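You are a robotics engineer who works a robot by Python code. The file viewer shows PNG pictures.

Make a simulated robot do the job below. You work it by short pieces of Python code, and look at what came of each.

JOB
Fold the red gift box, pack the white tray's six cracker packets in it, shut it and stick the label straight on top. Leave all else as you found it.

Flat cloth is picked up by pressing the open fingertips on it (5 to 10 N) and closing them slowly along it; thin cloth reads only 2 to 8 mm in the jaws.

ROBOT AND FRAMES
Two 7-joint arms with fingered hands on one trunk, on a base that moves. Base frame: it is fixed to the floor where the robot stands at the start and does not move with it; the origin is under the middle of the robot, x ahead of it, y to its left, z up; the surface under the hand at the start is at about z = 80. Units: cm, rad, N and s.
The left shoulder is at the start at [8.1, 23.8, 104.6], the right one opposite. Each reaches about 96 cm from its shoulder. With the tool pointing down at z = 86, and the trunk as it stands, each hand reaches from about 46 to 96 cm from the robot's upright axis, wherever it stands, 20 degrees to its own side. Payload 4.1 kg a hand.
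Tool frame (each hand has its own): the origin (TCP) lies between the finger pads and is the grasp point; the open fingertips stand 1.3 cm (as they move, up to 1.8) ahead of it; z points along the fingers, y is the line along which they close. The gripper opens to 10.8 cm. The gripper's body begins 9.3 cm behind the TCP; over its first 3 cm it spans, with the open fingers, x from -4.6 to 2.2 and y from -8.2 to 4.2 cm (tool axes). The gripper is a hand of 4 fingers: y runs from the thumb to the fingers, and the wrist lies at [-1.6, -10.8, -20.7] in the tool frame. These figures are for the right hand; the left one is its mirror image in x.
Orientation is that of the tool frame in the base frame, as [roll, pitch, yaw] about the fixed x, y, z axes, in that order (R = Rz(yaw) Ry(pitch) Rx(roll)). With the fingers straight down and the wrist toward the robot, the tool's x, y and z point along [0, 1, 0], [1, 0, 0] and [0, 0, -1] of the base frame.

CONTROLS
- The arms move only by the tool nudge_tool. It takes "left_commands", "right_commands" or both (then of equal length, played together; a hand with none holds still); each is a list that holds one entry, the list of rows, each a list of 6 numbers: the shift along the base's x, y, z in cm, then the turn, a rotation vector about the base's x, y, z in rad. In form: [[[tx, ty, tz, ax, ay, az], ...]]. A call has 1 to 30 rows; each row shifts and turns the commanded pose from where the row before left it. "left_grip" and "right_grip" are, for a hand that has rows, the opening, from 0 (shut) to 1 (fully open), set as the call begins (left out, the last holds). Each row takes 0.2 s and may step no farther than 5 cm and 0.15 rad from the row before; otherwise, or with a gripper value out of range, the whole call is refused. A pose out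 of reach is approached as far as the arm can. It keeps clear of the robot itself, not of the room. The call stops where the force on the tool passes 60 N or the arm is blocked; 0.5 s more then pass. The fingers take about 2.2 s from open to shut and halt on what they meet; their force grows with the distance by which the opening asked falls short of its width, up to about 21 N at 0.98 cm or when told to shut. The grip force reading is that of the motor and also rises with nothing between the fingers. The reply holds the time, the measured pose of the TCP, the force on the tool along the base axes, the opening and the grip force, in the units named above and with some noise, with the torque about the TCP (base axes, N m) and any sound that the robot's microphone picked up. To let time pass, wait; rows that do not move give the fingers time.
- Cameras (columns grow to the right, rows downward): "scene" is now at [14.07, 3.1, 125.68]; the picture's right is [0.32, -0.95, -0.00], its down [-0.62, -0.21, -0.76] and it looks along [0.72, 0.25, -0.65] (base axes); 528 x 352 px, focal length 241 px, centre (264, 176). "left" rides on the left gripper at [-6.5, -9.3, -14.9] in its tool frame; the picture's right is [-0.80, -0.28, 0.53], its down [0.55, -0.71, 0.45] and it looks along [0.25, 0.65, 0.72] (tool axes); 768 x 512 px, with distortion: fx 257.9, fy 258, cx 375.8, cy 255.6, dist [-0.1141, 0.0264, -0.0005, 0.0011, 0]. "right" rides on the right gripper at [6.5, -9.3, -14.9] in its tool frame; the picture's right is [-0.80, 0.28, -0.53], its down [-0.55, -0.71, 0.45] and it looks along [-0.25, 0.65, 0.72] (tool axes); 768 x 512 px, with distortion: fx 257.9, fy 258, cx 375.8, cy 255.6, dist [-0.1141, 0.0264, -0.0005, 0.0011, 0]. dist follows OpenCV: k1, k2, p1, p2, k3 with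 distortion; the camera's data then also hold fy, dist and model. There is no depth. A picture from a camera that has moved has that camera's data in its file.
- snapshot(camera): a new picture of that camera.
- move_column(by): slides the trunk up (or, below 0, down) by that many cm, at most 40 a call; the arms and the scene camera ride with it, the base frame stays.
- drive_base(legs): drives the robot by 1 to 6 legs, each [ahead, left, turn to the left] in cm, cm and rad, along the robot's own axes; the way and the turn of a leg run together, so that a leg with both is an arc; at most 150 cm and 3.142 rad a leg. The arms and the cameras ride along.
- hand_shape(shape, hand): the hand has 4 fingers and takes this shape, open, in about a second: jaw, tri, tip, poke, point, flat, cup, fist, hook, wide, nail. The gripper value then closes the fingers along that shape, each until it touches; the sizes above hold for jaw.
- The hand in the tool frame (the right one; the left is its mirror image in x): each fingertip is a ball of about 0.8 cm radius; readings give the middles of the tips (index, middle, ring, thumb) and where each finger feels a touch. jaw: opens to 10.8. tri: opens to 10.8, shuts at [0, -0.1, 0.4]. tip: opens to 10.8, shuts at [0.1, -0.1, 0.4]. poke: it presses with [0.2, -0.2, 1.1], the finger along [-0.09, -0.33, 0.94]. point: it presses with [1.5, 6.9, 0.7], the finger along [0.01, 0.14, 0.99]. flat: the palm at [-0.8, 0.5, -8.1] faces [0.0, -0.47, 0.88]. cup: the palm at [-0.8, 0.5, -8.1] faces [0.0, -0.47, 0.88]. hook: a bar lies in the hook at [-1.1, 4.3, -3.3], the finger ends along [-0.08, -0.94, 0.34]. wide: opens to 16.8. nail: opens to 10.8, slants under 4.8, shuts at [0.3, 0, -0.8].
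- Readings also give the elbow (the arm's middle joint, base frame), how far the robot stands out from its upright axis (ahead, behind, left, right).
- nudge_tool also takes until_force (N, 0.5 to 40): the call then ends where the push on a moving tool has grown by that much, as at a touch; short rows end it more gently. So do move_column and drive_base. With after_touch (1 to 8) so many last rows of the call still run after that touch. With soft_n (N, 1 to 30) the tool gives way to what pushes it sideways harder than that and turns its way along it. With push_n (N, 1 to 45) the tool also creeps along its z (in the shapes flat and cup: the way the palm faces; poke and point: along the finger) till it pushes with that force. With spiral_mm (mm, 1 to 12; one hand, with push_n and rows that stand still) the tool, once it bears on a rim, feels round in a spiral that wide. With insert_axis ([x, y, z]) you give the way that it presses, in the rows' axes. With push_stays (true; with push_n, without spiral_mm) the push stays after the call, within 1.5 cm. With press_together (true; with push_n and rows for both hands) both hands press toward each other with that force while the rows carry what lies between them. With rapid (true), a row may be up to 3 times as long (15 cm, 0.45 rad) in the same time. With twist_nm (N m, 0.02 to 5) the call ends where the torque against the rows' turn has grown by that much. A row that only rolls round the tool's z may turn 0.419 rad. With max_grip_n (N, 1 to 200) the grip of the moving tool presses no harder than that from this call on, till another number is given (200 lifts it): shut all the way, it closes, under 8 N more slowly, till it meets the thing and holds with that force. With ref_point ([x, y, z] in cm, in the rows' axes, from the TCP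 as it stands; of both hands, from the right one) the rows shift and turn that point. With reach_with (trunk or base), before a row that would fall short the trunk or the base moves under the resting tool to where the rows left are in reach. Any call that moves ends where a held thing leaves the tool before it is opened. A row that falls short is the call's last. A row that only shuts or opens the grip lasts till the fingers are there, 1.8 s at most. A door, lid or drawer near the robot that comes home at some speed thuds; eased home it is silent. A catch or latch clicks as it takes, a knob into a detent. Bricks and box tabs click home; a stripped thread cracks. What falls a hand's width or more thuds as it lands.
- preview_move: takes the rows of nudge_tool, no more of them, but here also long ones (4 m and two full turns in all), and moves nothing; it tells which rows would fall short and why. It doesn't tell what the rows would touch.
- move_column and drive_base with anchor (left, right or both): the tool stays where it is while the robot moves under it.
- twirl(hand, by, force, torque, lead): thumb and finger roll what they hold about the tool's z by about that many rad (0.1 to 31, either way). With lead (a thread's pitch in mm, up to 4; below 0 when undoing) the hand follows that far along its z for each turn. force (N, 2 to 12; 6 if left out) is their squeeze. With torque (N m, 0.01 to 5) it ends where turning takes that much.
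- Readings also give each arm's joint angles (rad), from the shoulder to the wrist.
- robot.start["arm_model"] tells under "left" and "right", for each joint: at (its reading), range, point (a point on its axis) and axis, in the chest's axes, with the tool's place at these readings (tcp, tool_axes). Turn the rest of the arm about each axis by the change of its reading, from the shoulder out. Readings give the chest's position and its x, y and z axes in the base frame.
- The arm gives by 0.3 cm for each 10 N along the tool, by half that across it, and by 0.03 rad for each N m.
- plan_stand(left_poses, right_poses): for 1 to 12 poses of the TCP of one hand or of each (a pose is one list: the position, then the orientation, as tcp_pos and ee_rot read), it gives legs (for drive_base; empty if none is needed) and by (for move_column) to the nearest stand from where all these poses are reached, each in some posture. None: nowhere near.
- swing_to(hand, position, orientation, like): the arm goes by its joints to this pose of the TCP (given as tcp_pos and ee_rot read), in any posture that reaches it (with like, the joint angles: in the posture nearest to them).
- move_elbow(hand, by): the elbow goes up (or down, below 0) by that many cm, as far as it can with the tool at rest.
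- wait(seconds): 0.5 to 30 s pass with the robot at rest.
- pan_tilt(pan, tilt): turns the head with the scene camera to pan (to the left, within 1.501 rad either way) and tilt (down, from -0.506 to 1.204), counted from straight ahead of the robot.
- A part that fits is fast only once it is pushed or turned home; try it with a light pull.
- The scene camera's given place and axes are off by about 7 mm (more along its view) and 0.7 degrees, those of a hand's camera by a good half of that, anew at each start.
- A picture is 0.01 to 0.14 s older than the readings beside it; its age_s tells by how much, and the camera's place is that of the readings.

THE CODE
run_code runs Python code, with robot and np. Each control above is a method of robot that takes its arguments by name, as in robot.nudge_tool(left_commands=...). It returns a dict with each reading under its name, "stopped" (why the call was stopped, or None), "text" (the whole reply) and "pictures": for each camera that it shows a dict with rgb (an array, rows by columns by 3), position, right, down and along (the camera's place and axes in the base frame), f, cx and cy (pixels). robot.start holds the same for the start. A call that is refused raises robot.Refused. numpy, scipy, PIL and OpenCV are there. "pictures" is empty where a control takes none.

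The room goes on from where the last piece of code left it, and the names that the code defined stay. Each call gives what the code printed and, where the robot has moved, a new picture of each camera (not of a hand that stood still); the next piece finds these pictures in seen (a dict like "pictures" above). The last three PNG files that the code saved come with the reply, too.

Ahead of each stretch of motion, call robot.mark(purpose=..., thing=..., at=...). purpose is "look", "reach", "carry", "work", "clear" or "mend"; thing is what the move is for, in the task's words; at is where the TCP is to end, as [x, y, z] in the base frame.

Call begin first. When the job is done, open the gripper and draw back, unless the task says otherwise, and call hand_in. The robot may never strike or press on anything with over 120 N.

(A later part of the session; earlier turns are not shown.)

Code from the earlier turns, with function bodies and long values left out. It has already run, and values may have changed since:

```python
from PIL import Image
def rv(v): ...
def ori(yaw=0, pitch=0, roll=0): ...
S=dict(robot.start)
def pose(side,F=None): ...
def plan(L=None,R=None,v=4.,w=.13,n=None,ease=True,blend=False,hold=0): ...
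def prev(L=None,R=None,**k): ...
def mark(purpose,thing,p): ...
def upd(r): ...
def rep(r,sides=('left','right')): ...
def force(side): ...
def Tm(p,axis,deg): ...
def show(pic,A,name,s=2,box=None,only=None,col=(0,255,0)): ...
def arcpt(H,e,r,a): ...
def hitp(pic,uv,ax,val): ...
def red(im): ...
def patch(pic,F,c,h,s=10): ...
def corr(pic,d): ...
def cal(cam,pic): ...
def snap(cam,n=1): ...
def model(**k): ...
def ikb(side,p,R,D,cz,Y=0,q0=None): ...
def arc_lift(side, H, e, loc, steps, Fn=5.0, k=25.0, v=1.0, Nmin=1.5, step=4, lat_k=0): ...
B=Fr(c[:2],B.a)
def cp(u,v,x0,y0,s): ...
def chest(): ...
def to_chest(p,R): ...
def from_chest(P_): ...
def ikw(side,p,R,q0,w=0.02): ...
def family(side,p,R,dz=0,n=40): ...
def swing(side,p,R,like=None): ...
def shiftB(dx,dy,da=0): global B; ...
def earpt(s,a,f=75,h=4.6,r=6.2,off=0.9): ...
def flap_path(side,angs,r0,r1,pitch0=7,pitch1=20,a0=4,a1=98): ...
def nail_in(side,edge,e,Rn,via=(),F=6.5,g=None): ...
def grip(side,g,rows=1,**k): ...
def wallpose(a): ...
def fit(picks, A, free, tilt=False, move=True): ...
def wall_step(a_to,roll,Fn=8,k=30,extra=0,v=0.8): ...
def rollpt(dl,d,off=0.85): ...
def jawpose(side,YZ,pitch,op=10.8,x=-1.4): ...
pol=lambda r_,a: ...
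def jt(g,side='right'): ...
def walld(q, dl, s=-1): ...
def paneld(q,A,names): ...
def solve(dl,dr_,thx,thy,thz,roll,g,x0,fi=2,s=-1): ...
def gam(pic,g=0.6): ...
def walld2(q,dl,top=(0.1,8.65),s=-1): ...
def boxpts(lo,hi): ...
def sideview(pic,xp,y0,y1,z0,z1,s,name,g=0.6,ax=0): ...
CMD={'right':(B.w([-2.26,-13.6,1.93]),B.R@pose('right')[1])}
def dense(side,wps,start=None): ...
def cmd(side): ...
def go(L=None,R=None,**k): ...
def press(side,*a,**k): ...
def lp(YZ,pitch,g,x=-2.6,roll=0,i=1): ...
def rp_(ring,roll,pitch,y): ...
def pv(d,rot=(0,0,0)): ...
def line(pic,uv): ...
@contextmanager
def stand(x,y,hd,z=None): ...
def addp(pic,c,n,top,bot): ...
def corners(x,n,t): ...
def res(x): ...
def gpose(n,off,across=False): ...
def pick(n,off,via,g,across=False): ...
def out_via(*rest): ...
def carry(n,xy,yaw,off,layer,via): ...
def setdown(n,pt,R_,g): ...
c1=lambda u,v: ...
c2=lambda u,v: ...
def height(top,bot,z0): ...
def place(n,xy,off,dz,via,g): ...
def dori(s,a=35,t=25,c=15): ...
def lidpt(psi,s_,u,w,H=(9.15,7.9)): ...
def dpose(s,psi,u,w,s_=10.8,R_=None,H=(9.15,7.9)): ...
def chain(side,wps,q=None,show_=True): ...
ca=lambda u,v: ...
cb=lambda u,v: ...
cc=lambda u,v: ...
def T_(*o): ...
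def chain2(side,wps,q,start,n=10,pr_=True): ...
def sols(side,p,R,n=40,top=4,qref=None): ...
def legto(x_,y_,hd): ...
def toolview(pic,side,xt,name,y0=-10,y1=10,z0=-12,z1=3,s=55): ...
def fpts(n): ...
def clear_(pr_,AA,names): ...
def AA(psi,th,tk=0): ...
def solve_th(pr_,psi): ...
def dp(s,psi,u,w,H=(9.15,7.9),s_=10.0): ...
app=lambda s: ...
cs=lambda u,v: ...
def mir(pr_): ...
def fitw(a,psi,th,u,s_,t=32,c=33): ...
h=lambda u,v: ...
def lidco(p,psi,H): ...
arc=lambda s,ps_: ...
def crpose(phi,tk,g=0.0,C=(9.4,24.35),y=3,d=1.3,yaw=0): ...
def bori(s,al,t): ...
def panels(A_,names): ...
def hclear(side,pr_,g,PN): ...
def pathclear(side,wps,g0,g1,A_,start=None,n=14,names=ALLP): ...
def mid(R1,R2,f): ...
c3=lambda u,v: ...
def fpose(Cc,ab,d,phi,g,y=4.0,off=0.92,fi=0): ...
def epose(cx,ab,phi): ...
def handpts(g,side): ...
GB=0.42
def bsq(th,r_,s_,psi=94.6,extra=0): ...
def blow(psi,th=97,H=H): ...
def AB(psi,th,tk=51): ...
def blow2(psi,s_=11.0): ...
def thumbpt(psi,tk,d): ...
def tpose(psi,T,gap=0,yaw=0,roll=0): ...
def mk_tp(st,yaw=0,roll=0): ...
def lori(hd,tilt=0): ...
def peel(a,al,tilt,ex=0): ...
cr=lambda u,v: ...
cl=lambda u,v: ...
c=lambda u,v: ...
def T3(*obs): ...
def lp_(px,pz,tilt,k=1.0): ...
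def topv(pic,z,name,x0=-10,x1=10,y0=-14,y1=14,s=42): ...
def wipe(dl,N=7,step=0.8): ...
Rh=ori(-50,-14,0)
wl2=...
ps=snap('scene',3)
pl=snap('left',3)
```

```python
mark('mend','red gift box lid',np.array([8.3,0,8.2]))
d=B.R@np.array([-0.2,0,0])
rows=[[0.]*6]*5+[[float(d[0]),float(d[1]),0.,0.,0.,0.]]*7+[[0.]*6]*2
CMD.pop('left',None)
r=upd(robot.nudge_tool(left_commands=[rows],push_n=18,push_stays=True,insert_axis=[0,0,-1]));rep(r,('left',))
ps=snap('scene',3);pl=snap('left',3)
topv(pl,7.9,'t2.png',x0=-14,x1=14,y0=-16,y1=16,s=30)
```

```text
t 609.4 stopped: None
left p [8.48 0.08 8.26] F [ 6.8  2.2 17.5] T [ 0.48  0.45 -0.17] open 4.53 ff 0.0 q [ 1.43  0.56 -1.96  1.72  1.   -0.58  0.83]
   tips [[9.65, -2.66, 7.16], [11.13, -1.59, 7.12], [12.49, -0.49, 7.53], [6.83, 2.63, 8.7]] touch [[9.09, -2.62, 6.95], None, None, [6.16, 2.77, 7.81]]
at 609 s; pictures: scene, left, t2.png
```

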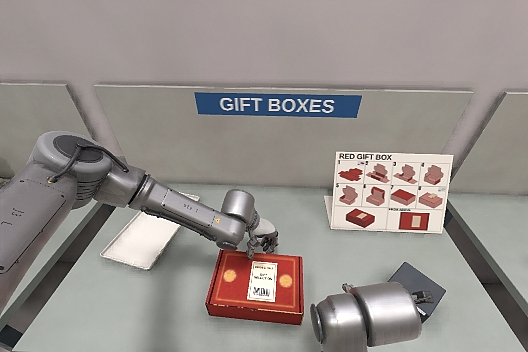

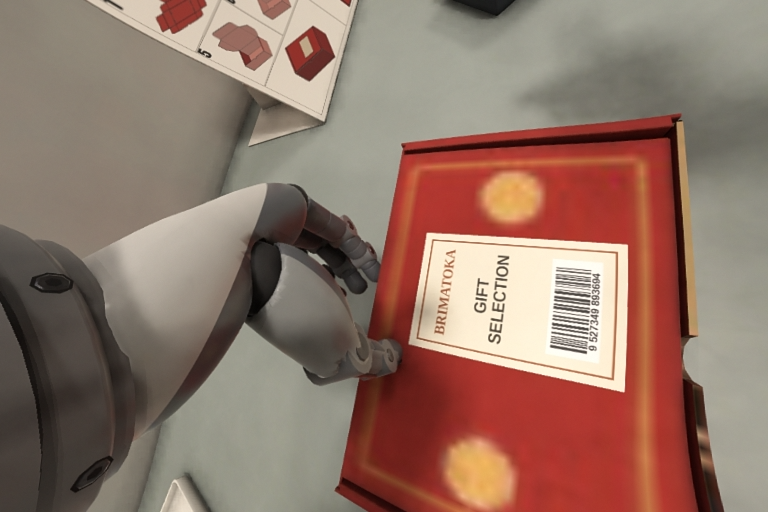

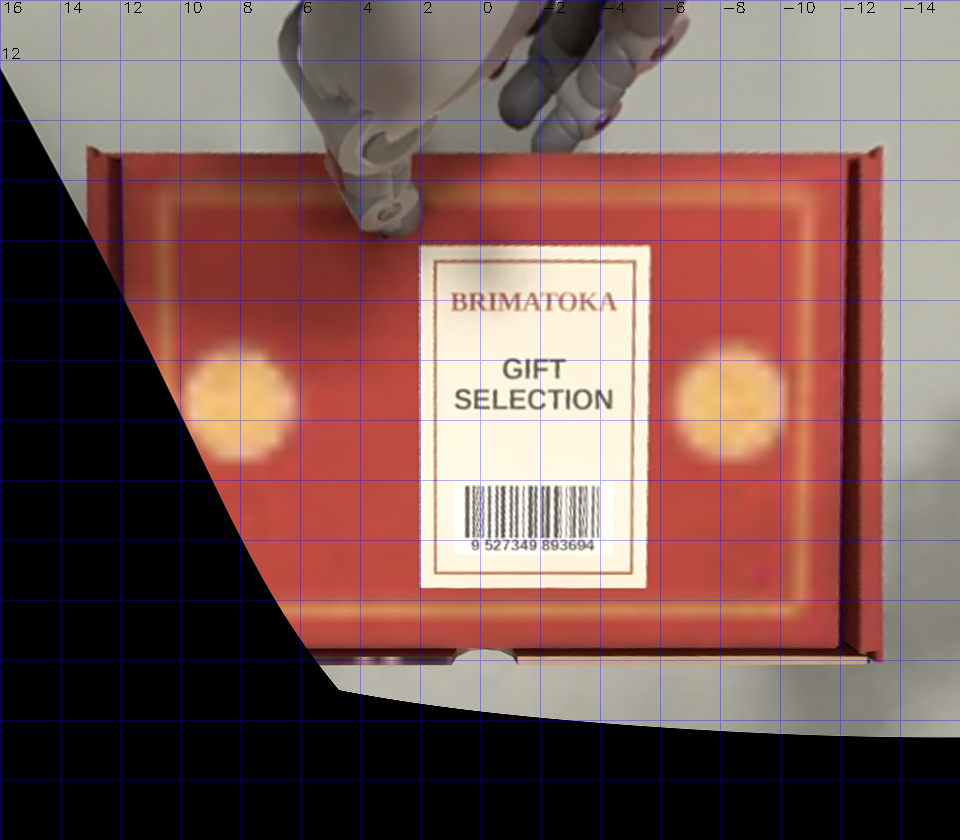

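```python
mark('clear','red gift box',np.array([8.5,4,18.]))
def rw(v): 
    d=B.R@np.array(v,float);return [float(x) for x in d]+[0.,0.,0.]
rows=[rw([.15,0,.4]),rw([.2,0,.5]),rw([.4,0,.8]),rw([.2,0,1.6])]
CMD.pop('left',None)
r=upd(robot.nudge_tool(left_commands=[rows]));rep(r,('left',))
ps=snap('scene',3);pl=snap('left',3)
topv(pl,7.9,'t2.png',x0=-14,x1=14,y0=-16,y1=16,s=30);topv(ps,7.9,'t.png',x0=-14,x1=14,y0=-16,y1=16,s=30)
```

```text
t 610.7 stopped: None
left p [ 9.2   0.17 11.05] F [ 0.1 -0.9  0. ] T [ 0.02 -0.03  0.01] open 4.49 ff 0.1 q [ 1.47  0.59 -1.94  1.76  1.04 -0.58  0.82]
   tips [[10.31, -2.54, 9.93], [11.87, -1.49, 9.95], [13.22, -0.38, 10.35], [7.42, 2.7, 11.48]] touch None
at 611 s; pictures: scene, left, t2.png, t.png
```

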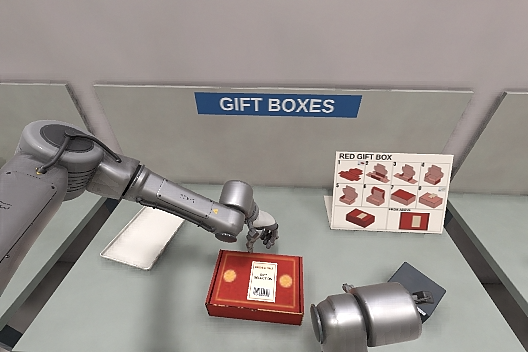

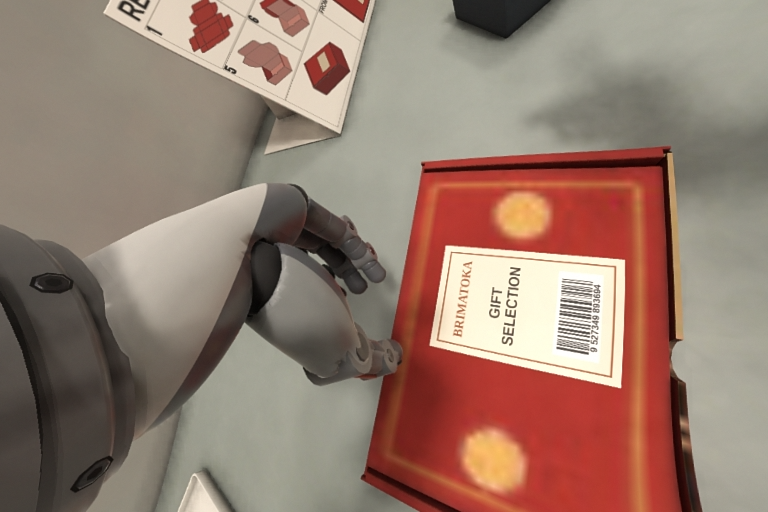

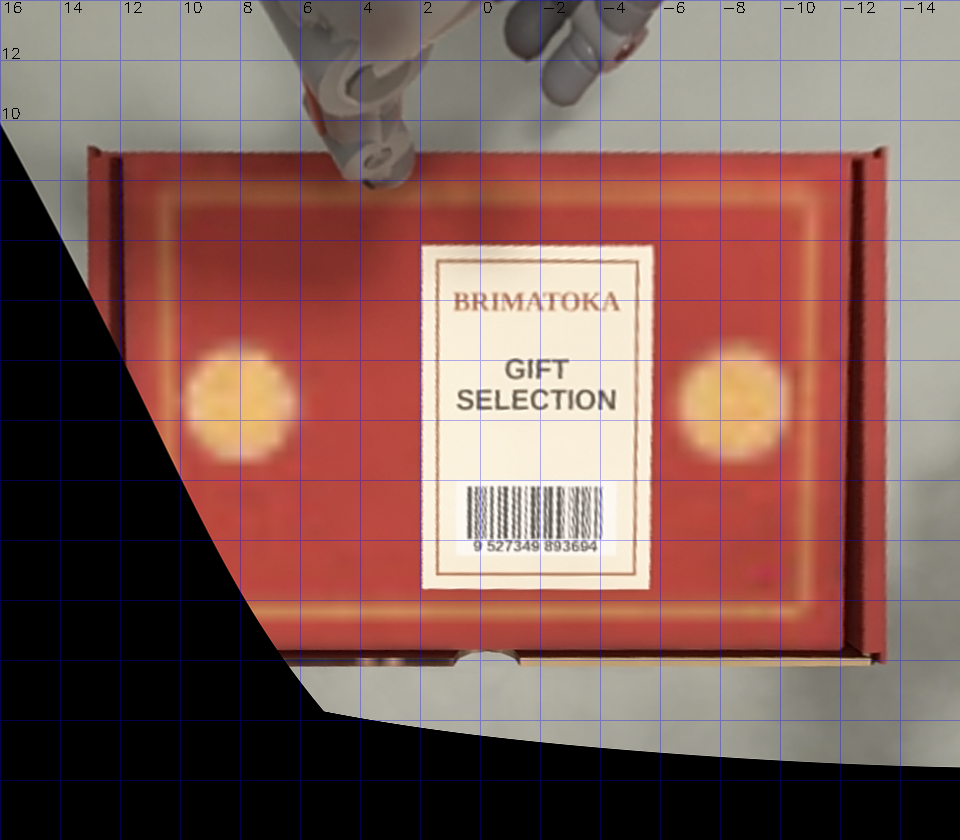

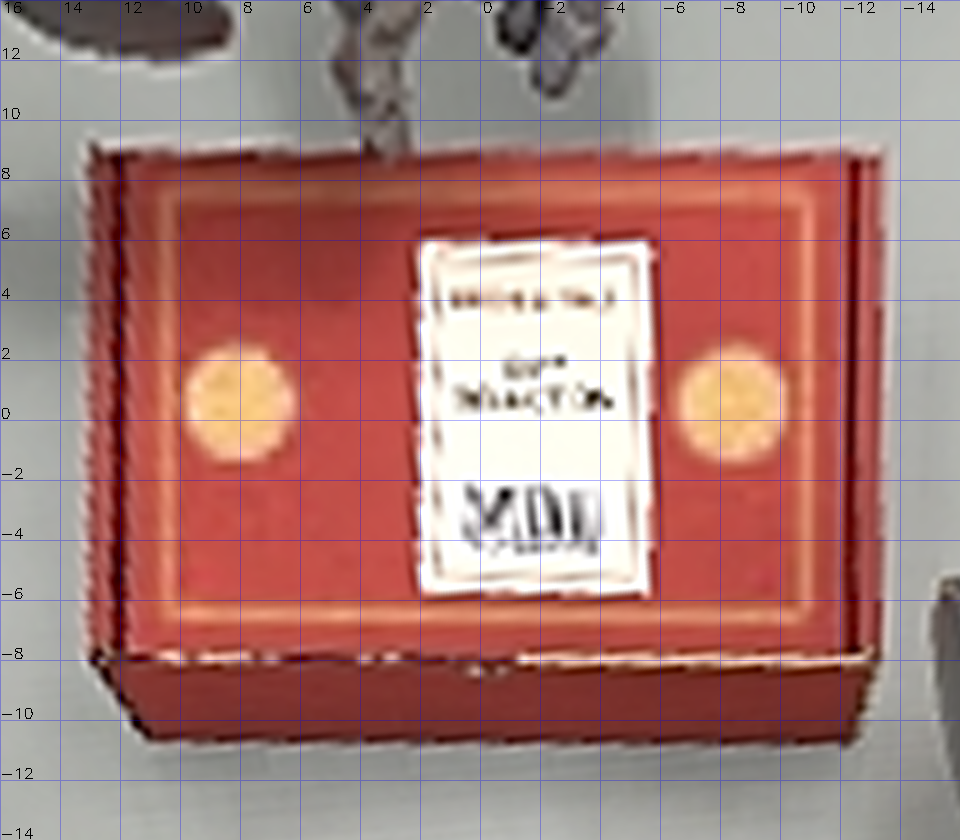

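```python
rep(r,('right',))
pr,Rr=pose('right')
print(np.round(Rr,2), np.round(pr+(Rr@jt(1.0,'right').T).T,1))
wL=[(np.array([8.5,2.5,16.]),Rh),(np.array([0.,18.,25.]),ori(-50,-5,0))]
wR=[(pr+np.array([0,-1.,4.]),Rr)]
prev(L=wL,R=wR,v=3.5)
prev(L=wL,v=3.5)
print(S['right_elbow'] if 'right_elbow' in S else [k for k in S if 'elbow' in k])
```

```text
t 610.7 stopped: None
right p [ -6.47 -22.45  17.49] F [0.1 0.2 0.1] T [ 0.02 -0.01  0.03] open 1.2 ff 0.1 q [-0.16 -0.15 -0.45  2.47 -0.37 -2.01 -2.99]
   tips [[-6.8, -23.34, 16.08], [-6.98, -21.41, 16.07], [-7.47, -19.81, 16.19], [-5.44, -22.42, 18.56]] touch None
[[ 0.07 -0.52  0.85]
 [-1.   -0.04  0.06]
 [ 0.   -0.85 -0.52]] [[ -9.2 -23.6  12.1]
 [ -9.4 -21.7  12. ]
 [ -9.9 -19.9  12.2]
 [ -3.2 -21.5  22.6]]
9 rows: right hand would fall short: row 2, 3, 4, 5, 6, 7, 8 (row 2: the arm would meet the robot's body; short by 0.5 cm and 0.0 rad; another posture of the arm reaches the last pose; with reach_with the robot looks for a place from which the rows are in reach)
left fingertips at the last pose, as now bent (base frame): [[68.9, 34.8, 104.2], [70.3, 36.1, 104.2], [71.6, 37.3, 104.6], [65.5, 40.0, 104.8]]
right fingertips at the last pose, as now bent (base frame): [[64.1, -5.1, 100.1], [63.8, -3.2, 100.1], [63.1, -1.6, 100.3], [65.3, -3.9, 102.7]]
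9 rows: every row is in reach
left fingertips at the last pose, as now bent (base frame): [[68.9, 34.8, 104.2], [70.3, 36.1, 104.2], [71.6, 37.3, 104.6], [65.5, 40.0, 104.8]]
[26.89, -7.12, 95.7]
at 611 s; pictures: scene
```

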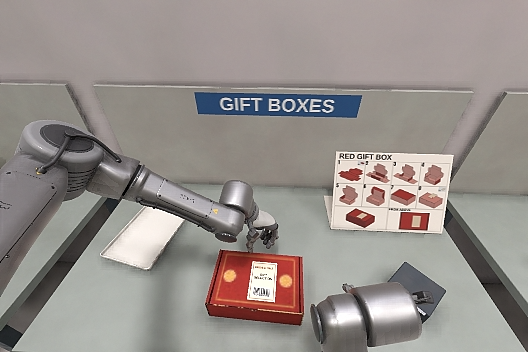

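```python
rowsL=plan(L=wL,v=3.5)['left']
rowsR=[[0.]*6 for _ in rowsL]
t=robot.preview_move(left_commands=[rowsL],right_commands=[rowsR])['text'];print(t)
if 'every row is in reach' in t:
    mark('clear','red gift box',wL[-1][0])
    r=upd(robot.nudge_tool(left_commands=[rowsL],right_commands=[rowsR],left_grip=1.0,right_grip=1.0));rep(r)
    ps=snap('scene',3);pl=snap('left',3)
    Image.fromarray(ps['rgb']).resize((1056,704),Image.BICUBIC).save('s.png')
    topv(pl,7.9,'t2.png',x0=-14,x1=14,y0=-16,y1=16,s=30)
```

```text
every row is in reach
left fingertips at the last pose, as now bent (base frame): [[68.9, 34.8, 104.2], [70.3, 36.1, 104.2], [71.6, 37.3, 104.6], [65.5, 40.0, 104.8]]
right fingertips at the last pose, as now bent (base frame): [[64.0, -4.1, 96.1], [63.7, -2.2, 96.1], [63.0, -0.6, 96.3], [65.3, -3.0, 98.7]]
t 613.4 stopped: None
left p [-0.14 17.97 24.76] F [-0.3 -0.2  0.2] T [-0.02  0.04  0.  ] open 10.53 ff 0.0 q [ 1.59  1.31 -2.01  2.32  0.95 -0.47  0.68]
   tips [[2.94, 12.86, 23.8], [4.56, 13.85, 23.82], [6.04, 15.08, 24.3], [-3.52, 23.13, 25.11]] touch None
right p [ -6.54 -22.43  17.55] F [ 0.6 -0.3 -1. ] T [ 0.02  0.03 -0.02] open 10.46 ff 0.0 q [-0.16 -0.15 -0.45  2.47 -0.37 -2.01 -2.99]
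   tips [[-9.31, -23.53, 12.13], [-9.49, -21.7, 12.14], [-10.05, -19.85, 12.24], [-3.28, -21.49, 22.61]] touch None
at 613 s; pictures: scene, right, left, s.png, t2.png
```

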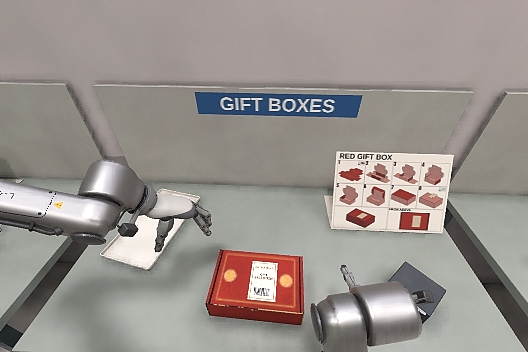

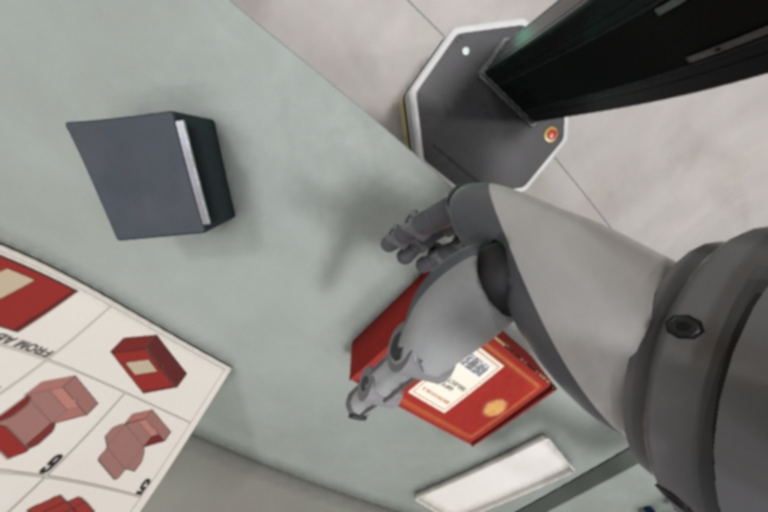

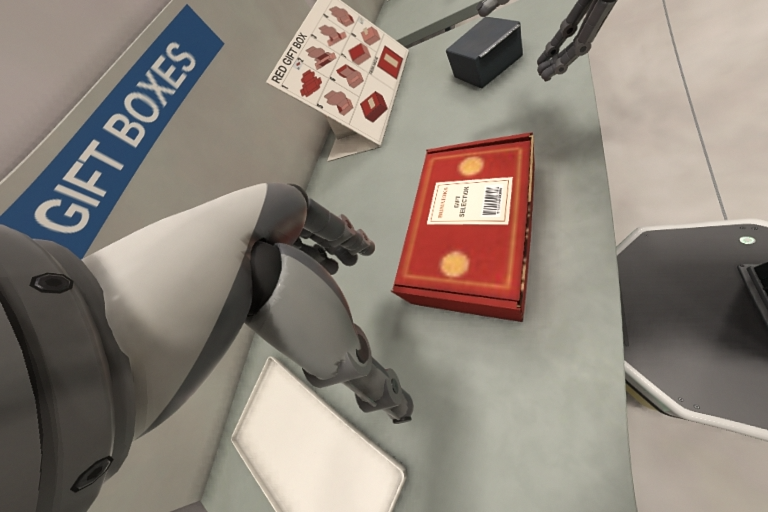

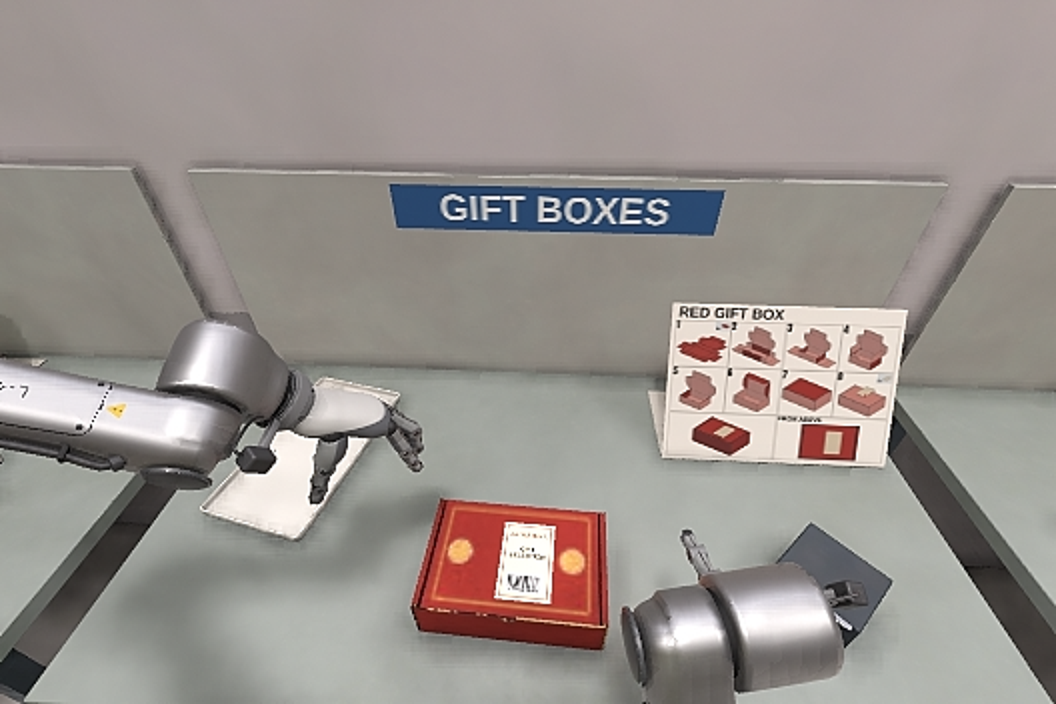

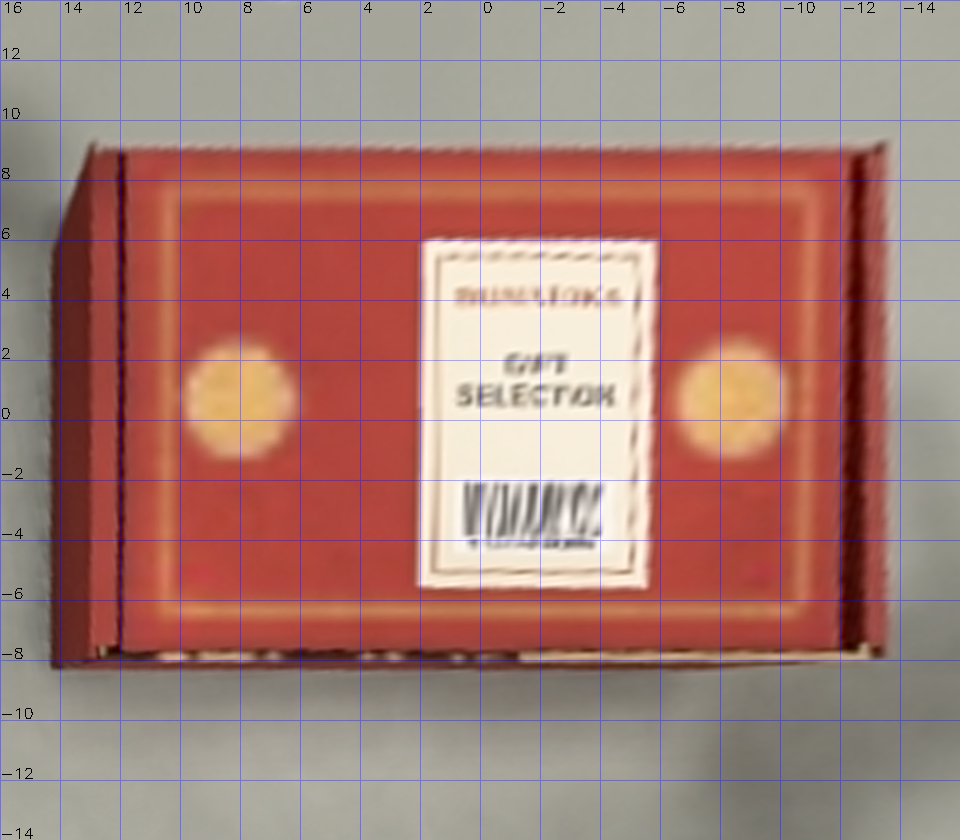

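```python
p0=robot.start['pictures']['scene']
try: p0c=cal('scene',p0)
except Exception as e: print(e);p0c=p0
pr_=snap('right',3)
topv(p0c,7.4,'a.png',x0=-20,x1=24,y0=-64,y1=-24,s=14)
topv(pr_,7.4,'b.png',x0=-20,x1=24,y0=-64,y1=-24,s=14)
topv(pl,7.4,'c.png',x0=-20,x1=24,y0=-64,y1=-24,s=14)
Image.fromarray(np.hstack([np.array(Image.open(n)) for n in ('a.png','b.png','c.png')])).save('stand.png')
topv(p0c,1.5,'a.png',x0=-10,x1=50,y0=14,y1=64,s=10)
topv(ps,1.5,'b.png',x0=-10,x1=50,y0=14,y1=64,s=10)
Image.fromarray(np.hstack([np.array(Image.open(n)) for n in ('a.png','b.png')])).save('tray.png')
Image.fromarray(p0['rgb']).resize((1056,704),Image.BICUBIC).save('start.png')
```

```text
at 613 s; pictures: b.png, tray.png, start.png
```

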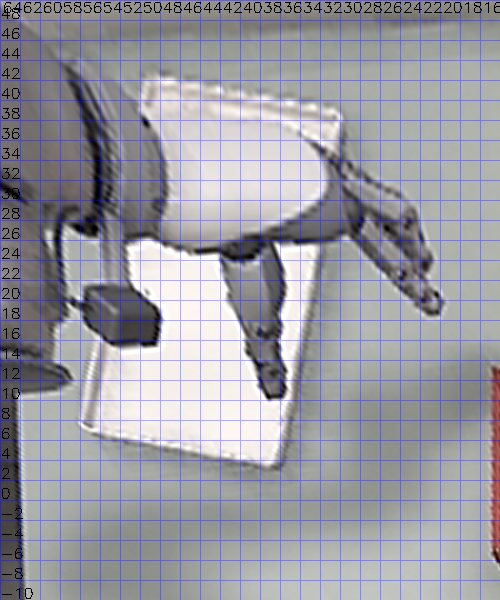

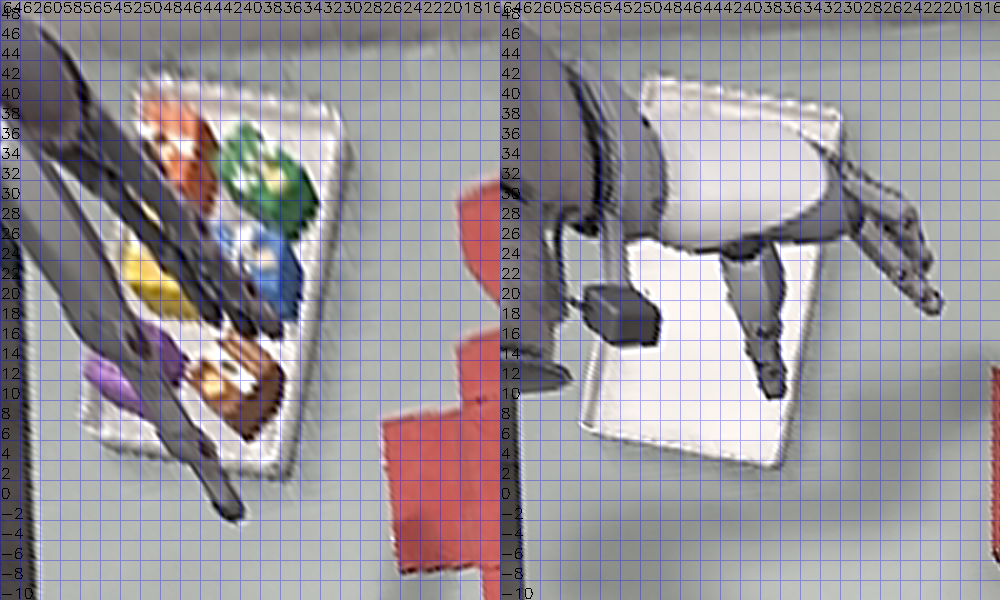

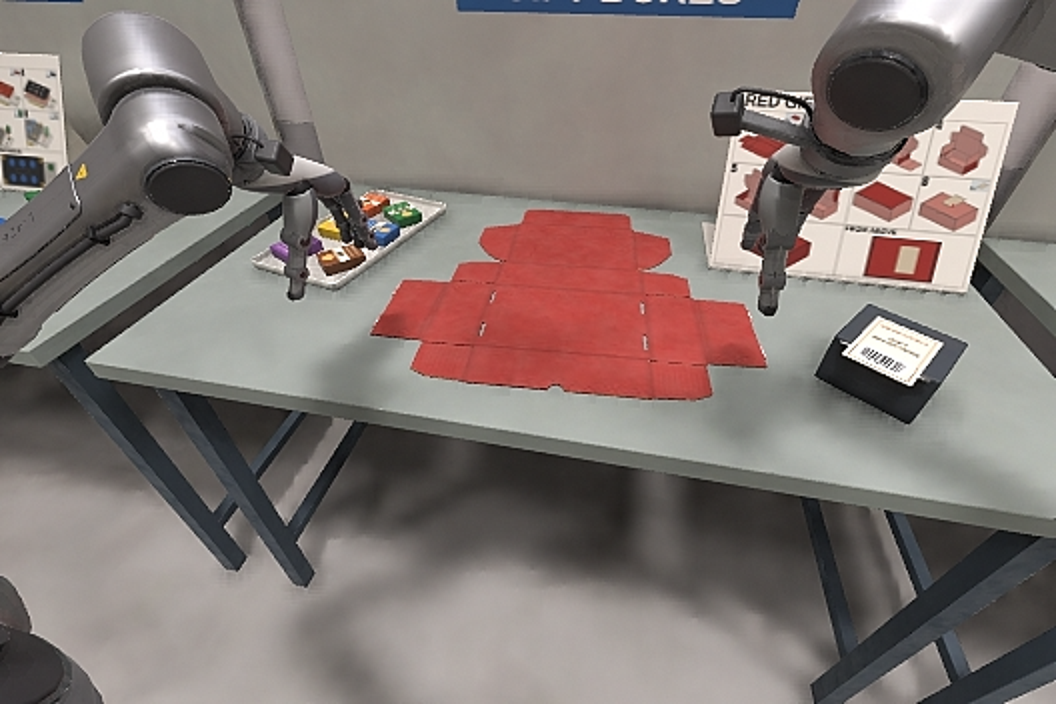

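View /tmp/stand.png

```text
The path /tmp/stand.png does not exist. Please provide a valid path.
```

```python
Image.open('stand.png').save('stand2.png')
```

```text
at 613 s; pictures: stand2.png
```

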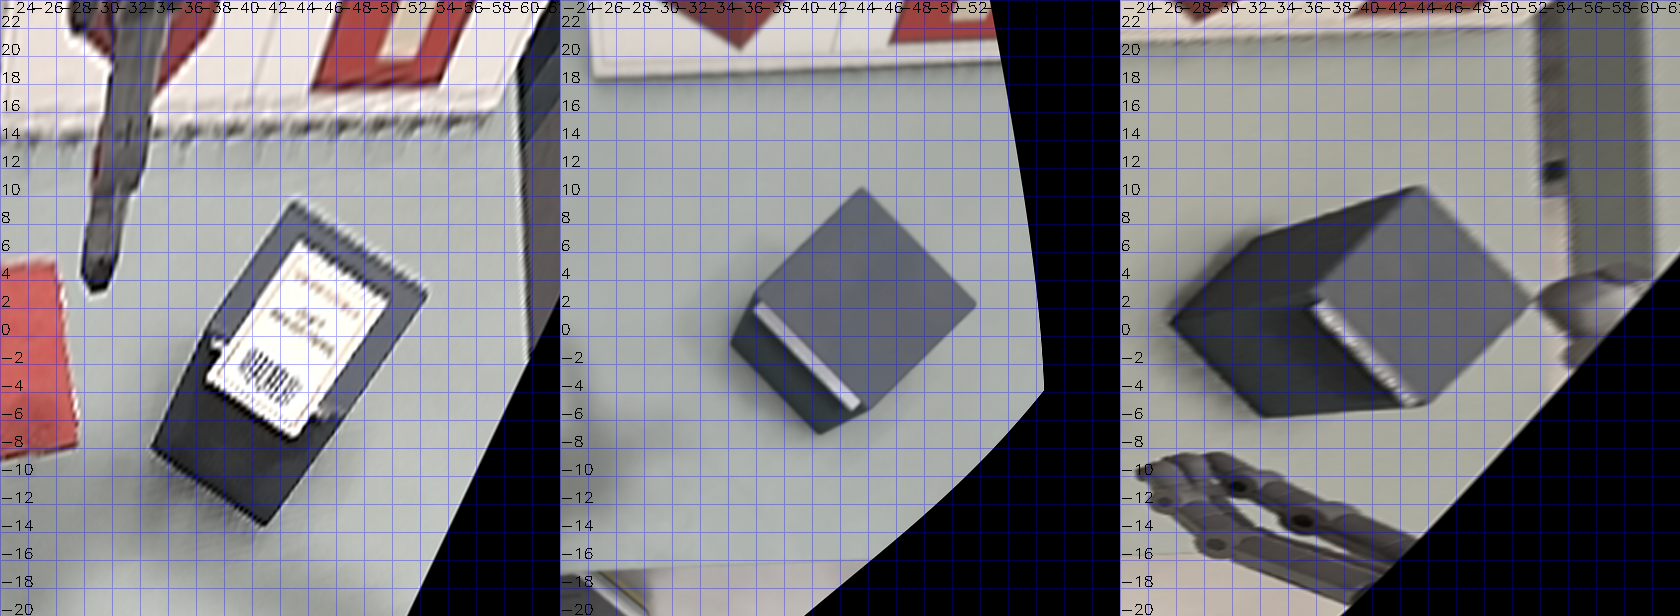

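Request:
hand_in()

```text
Handed in.
```

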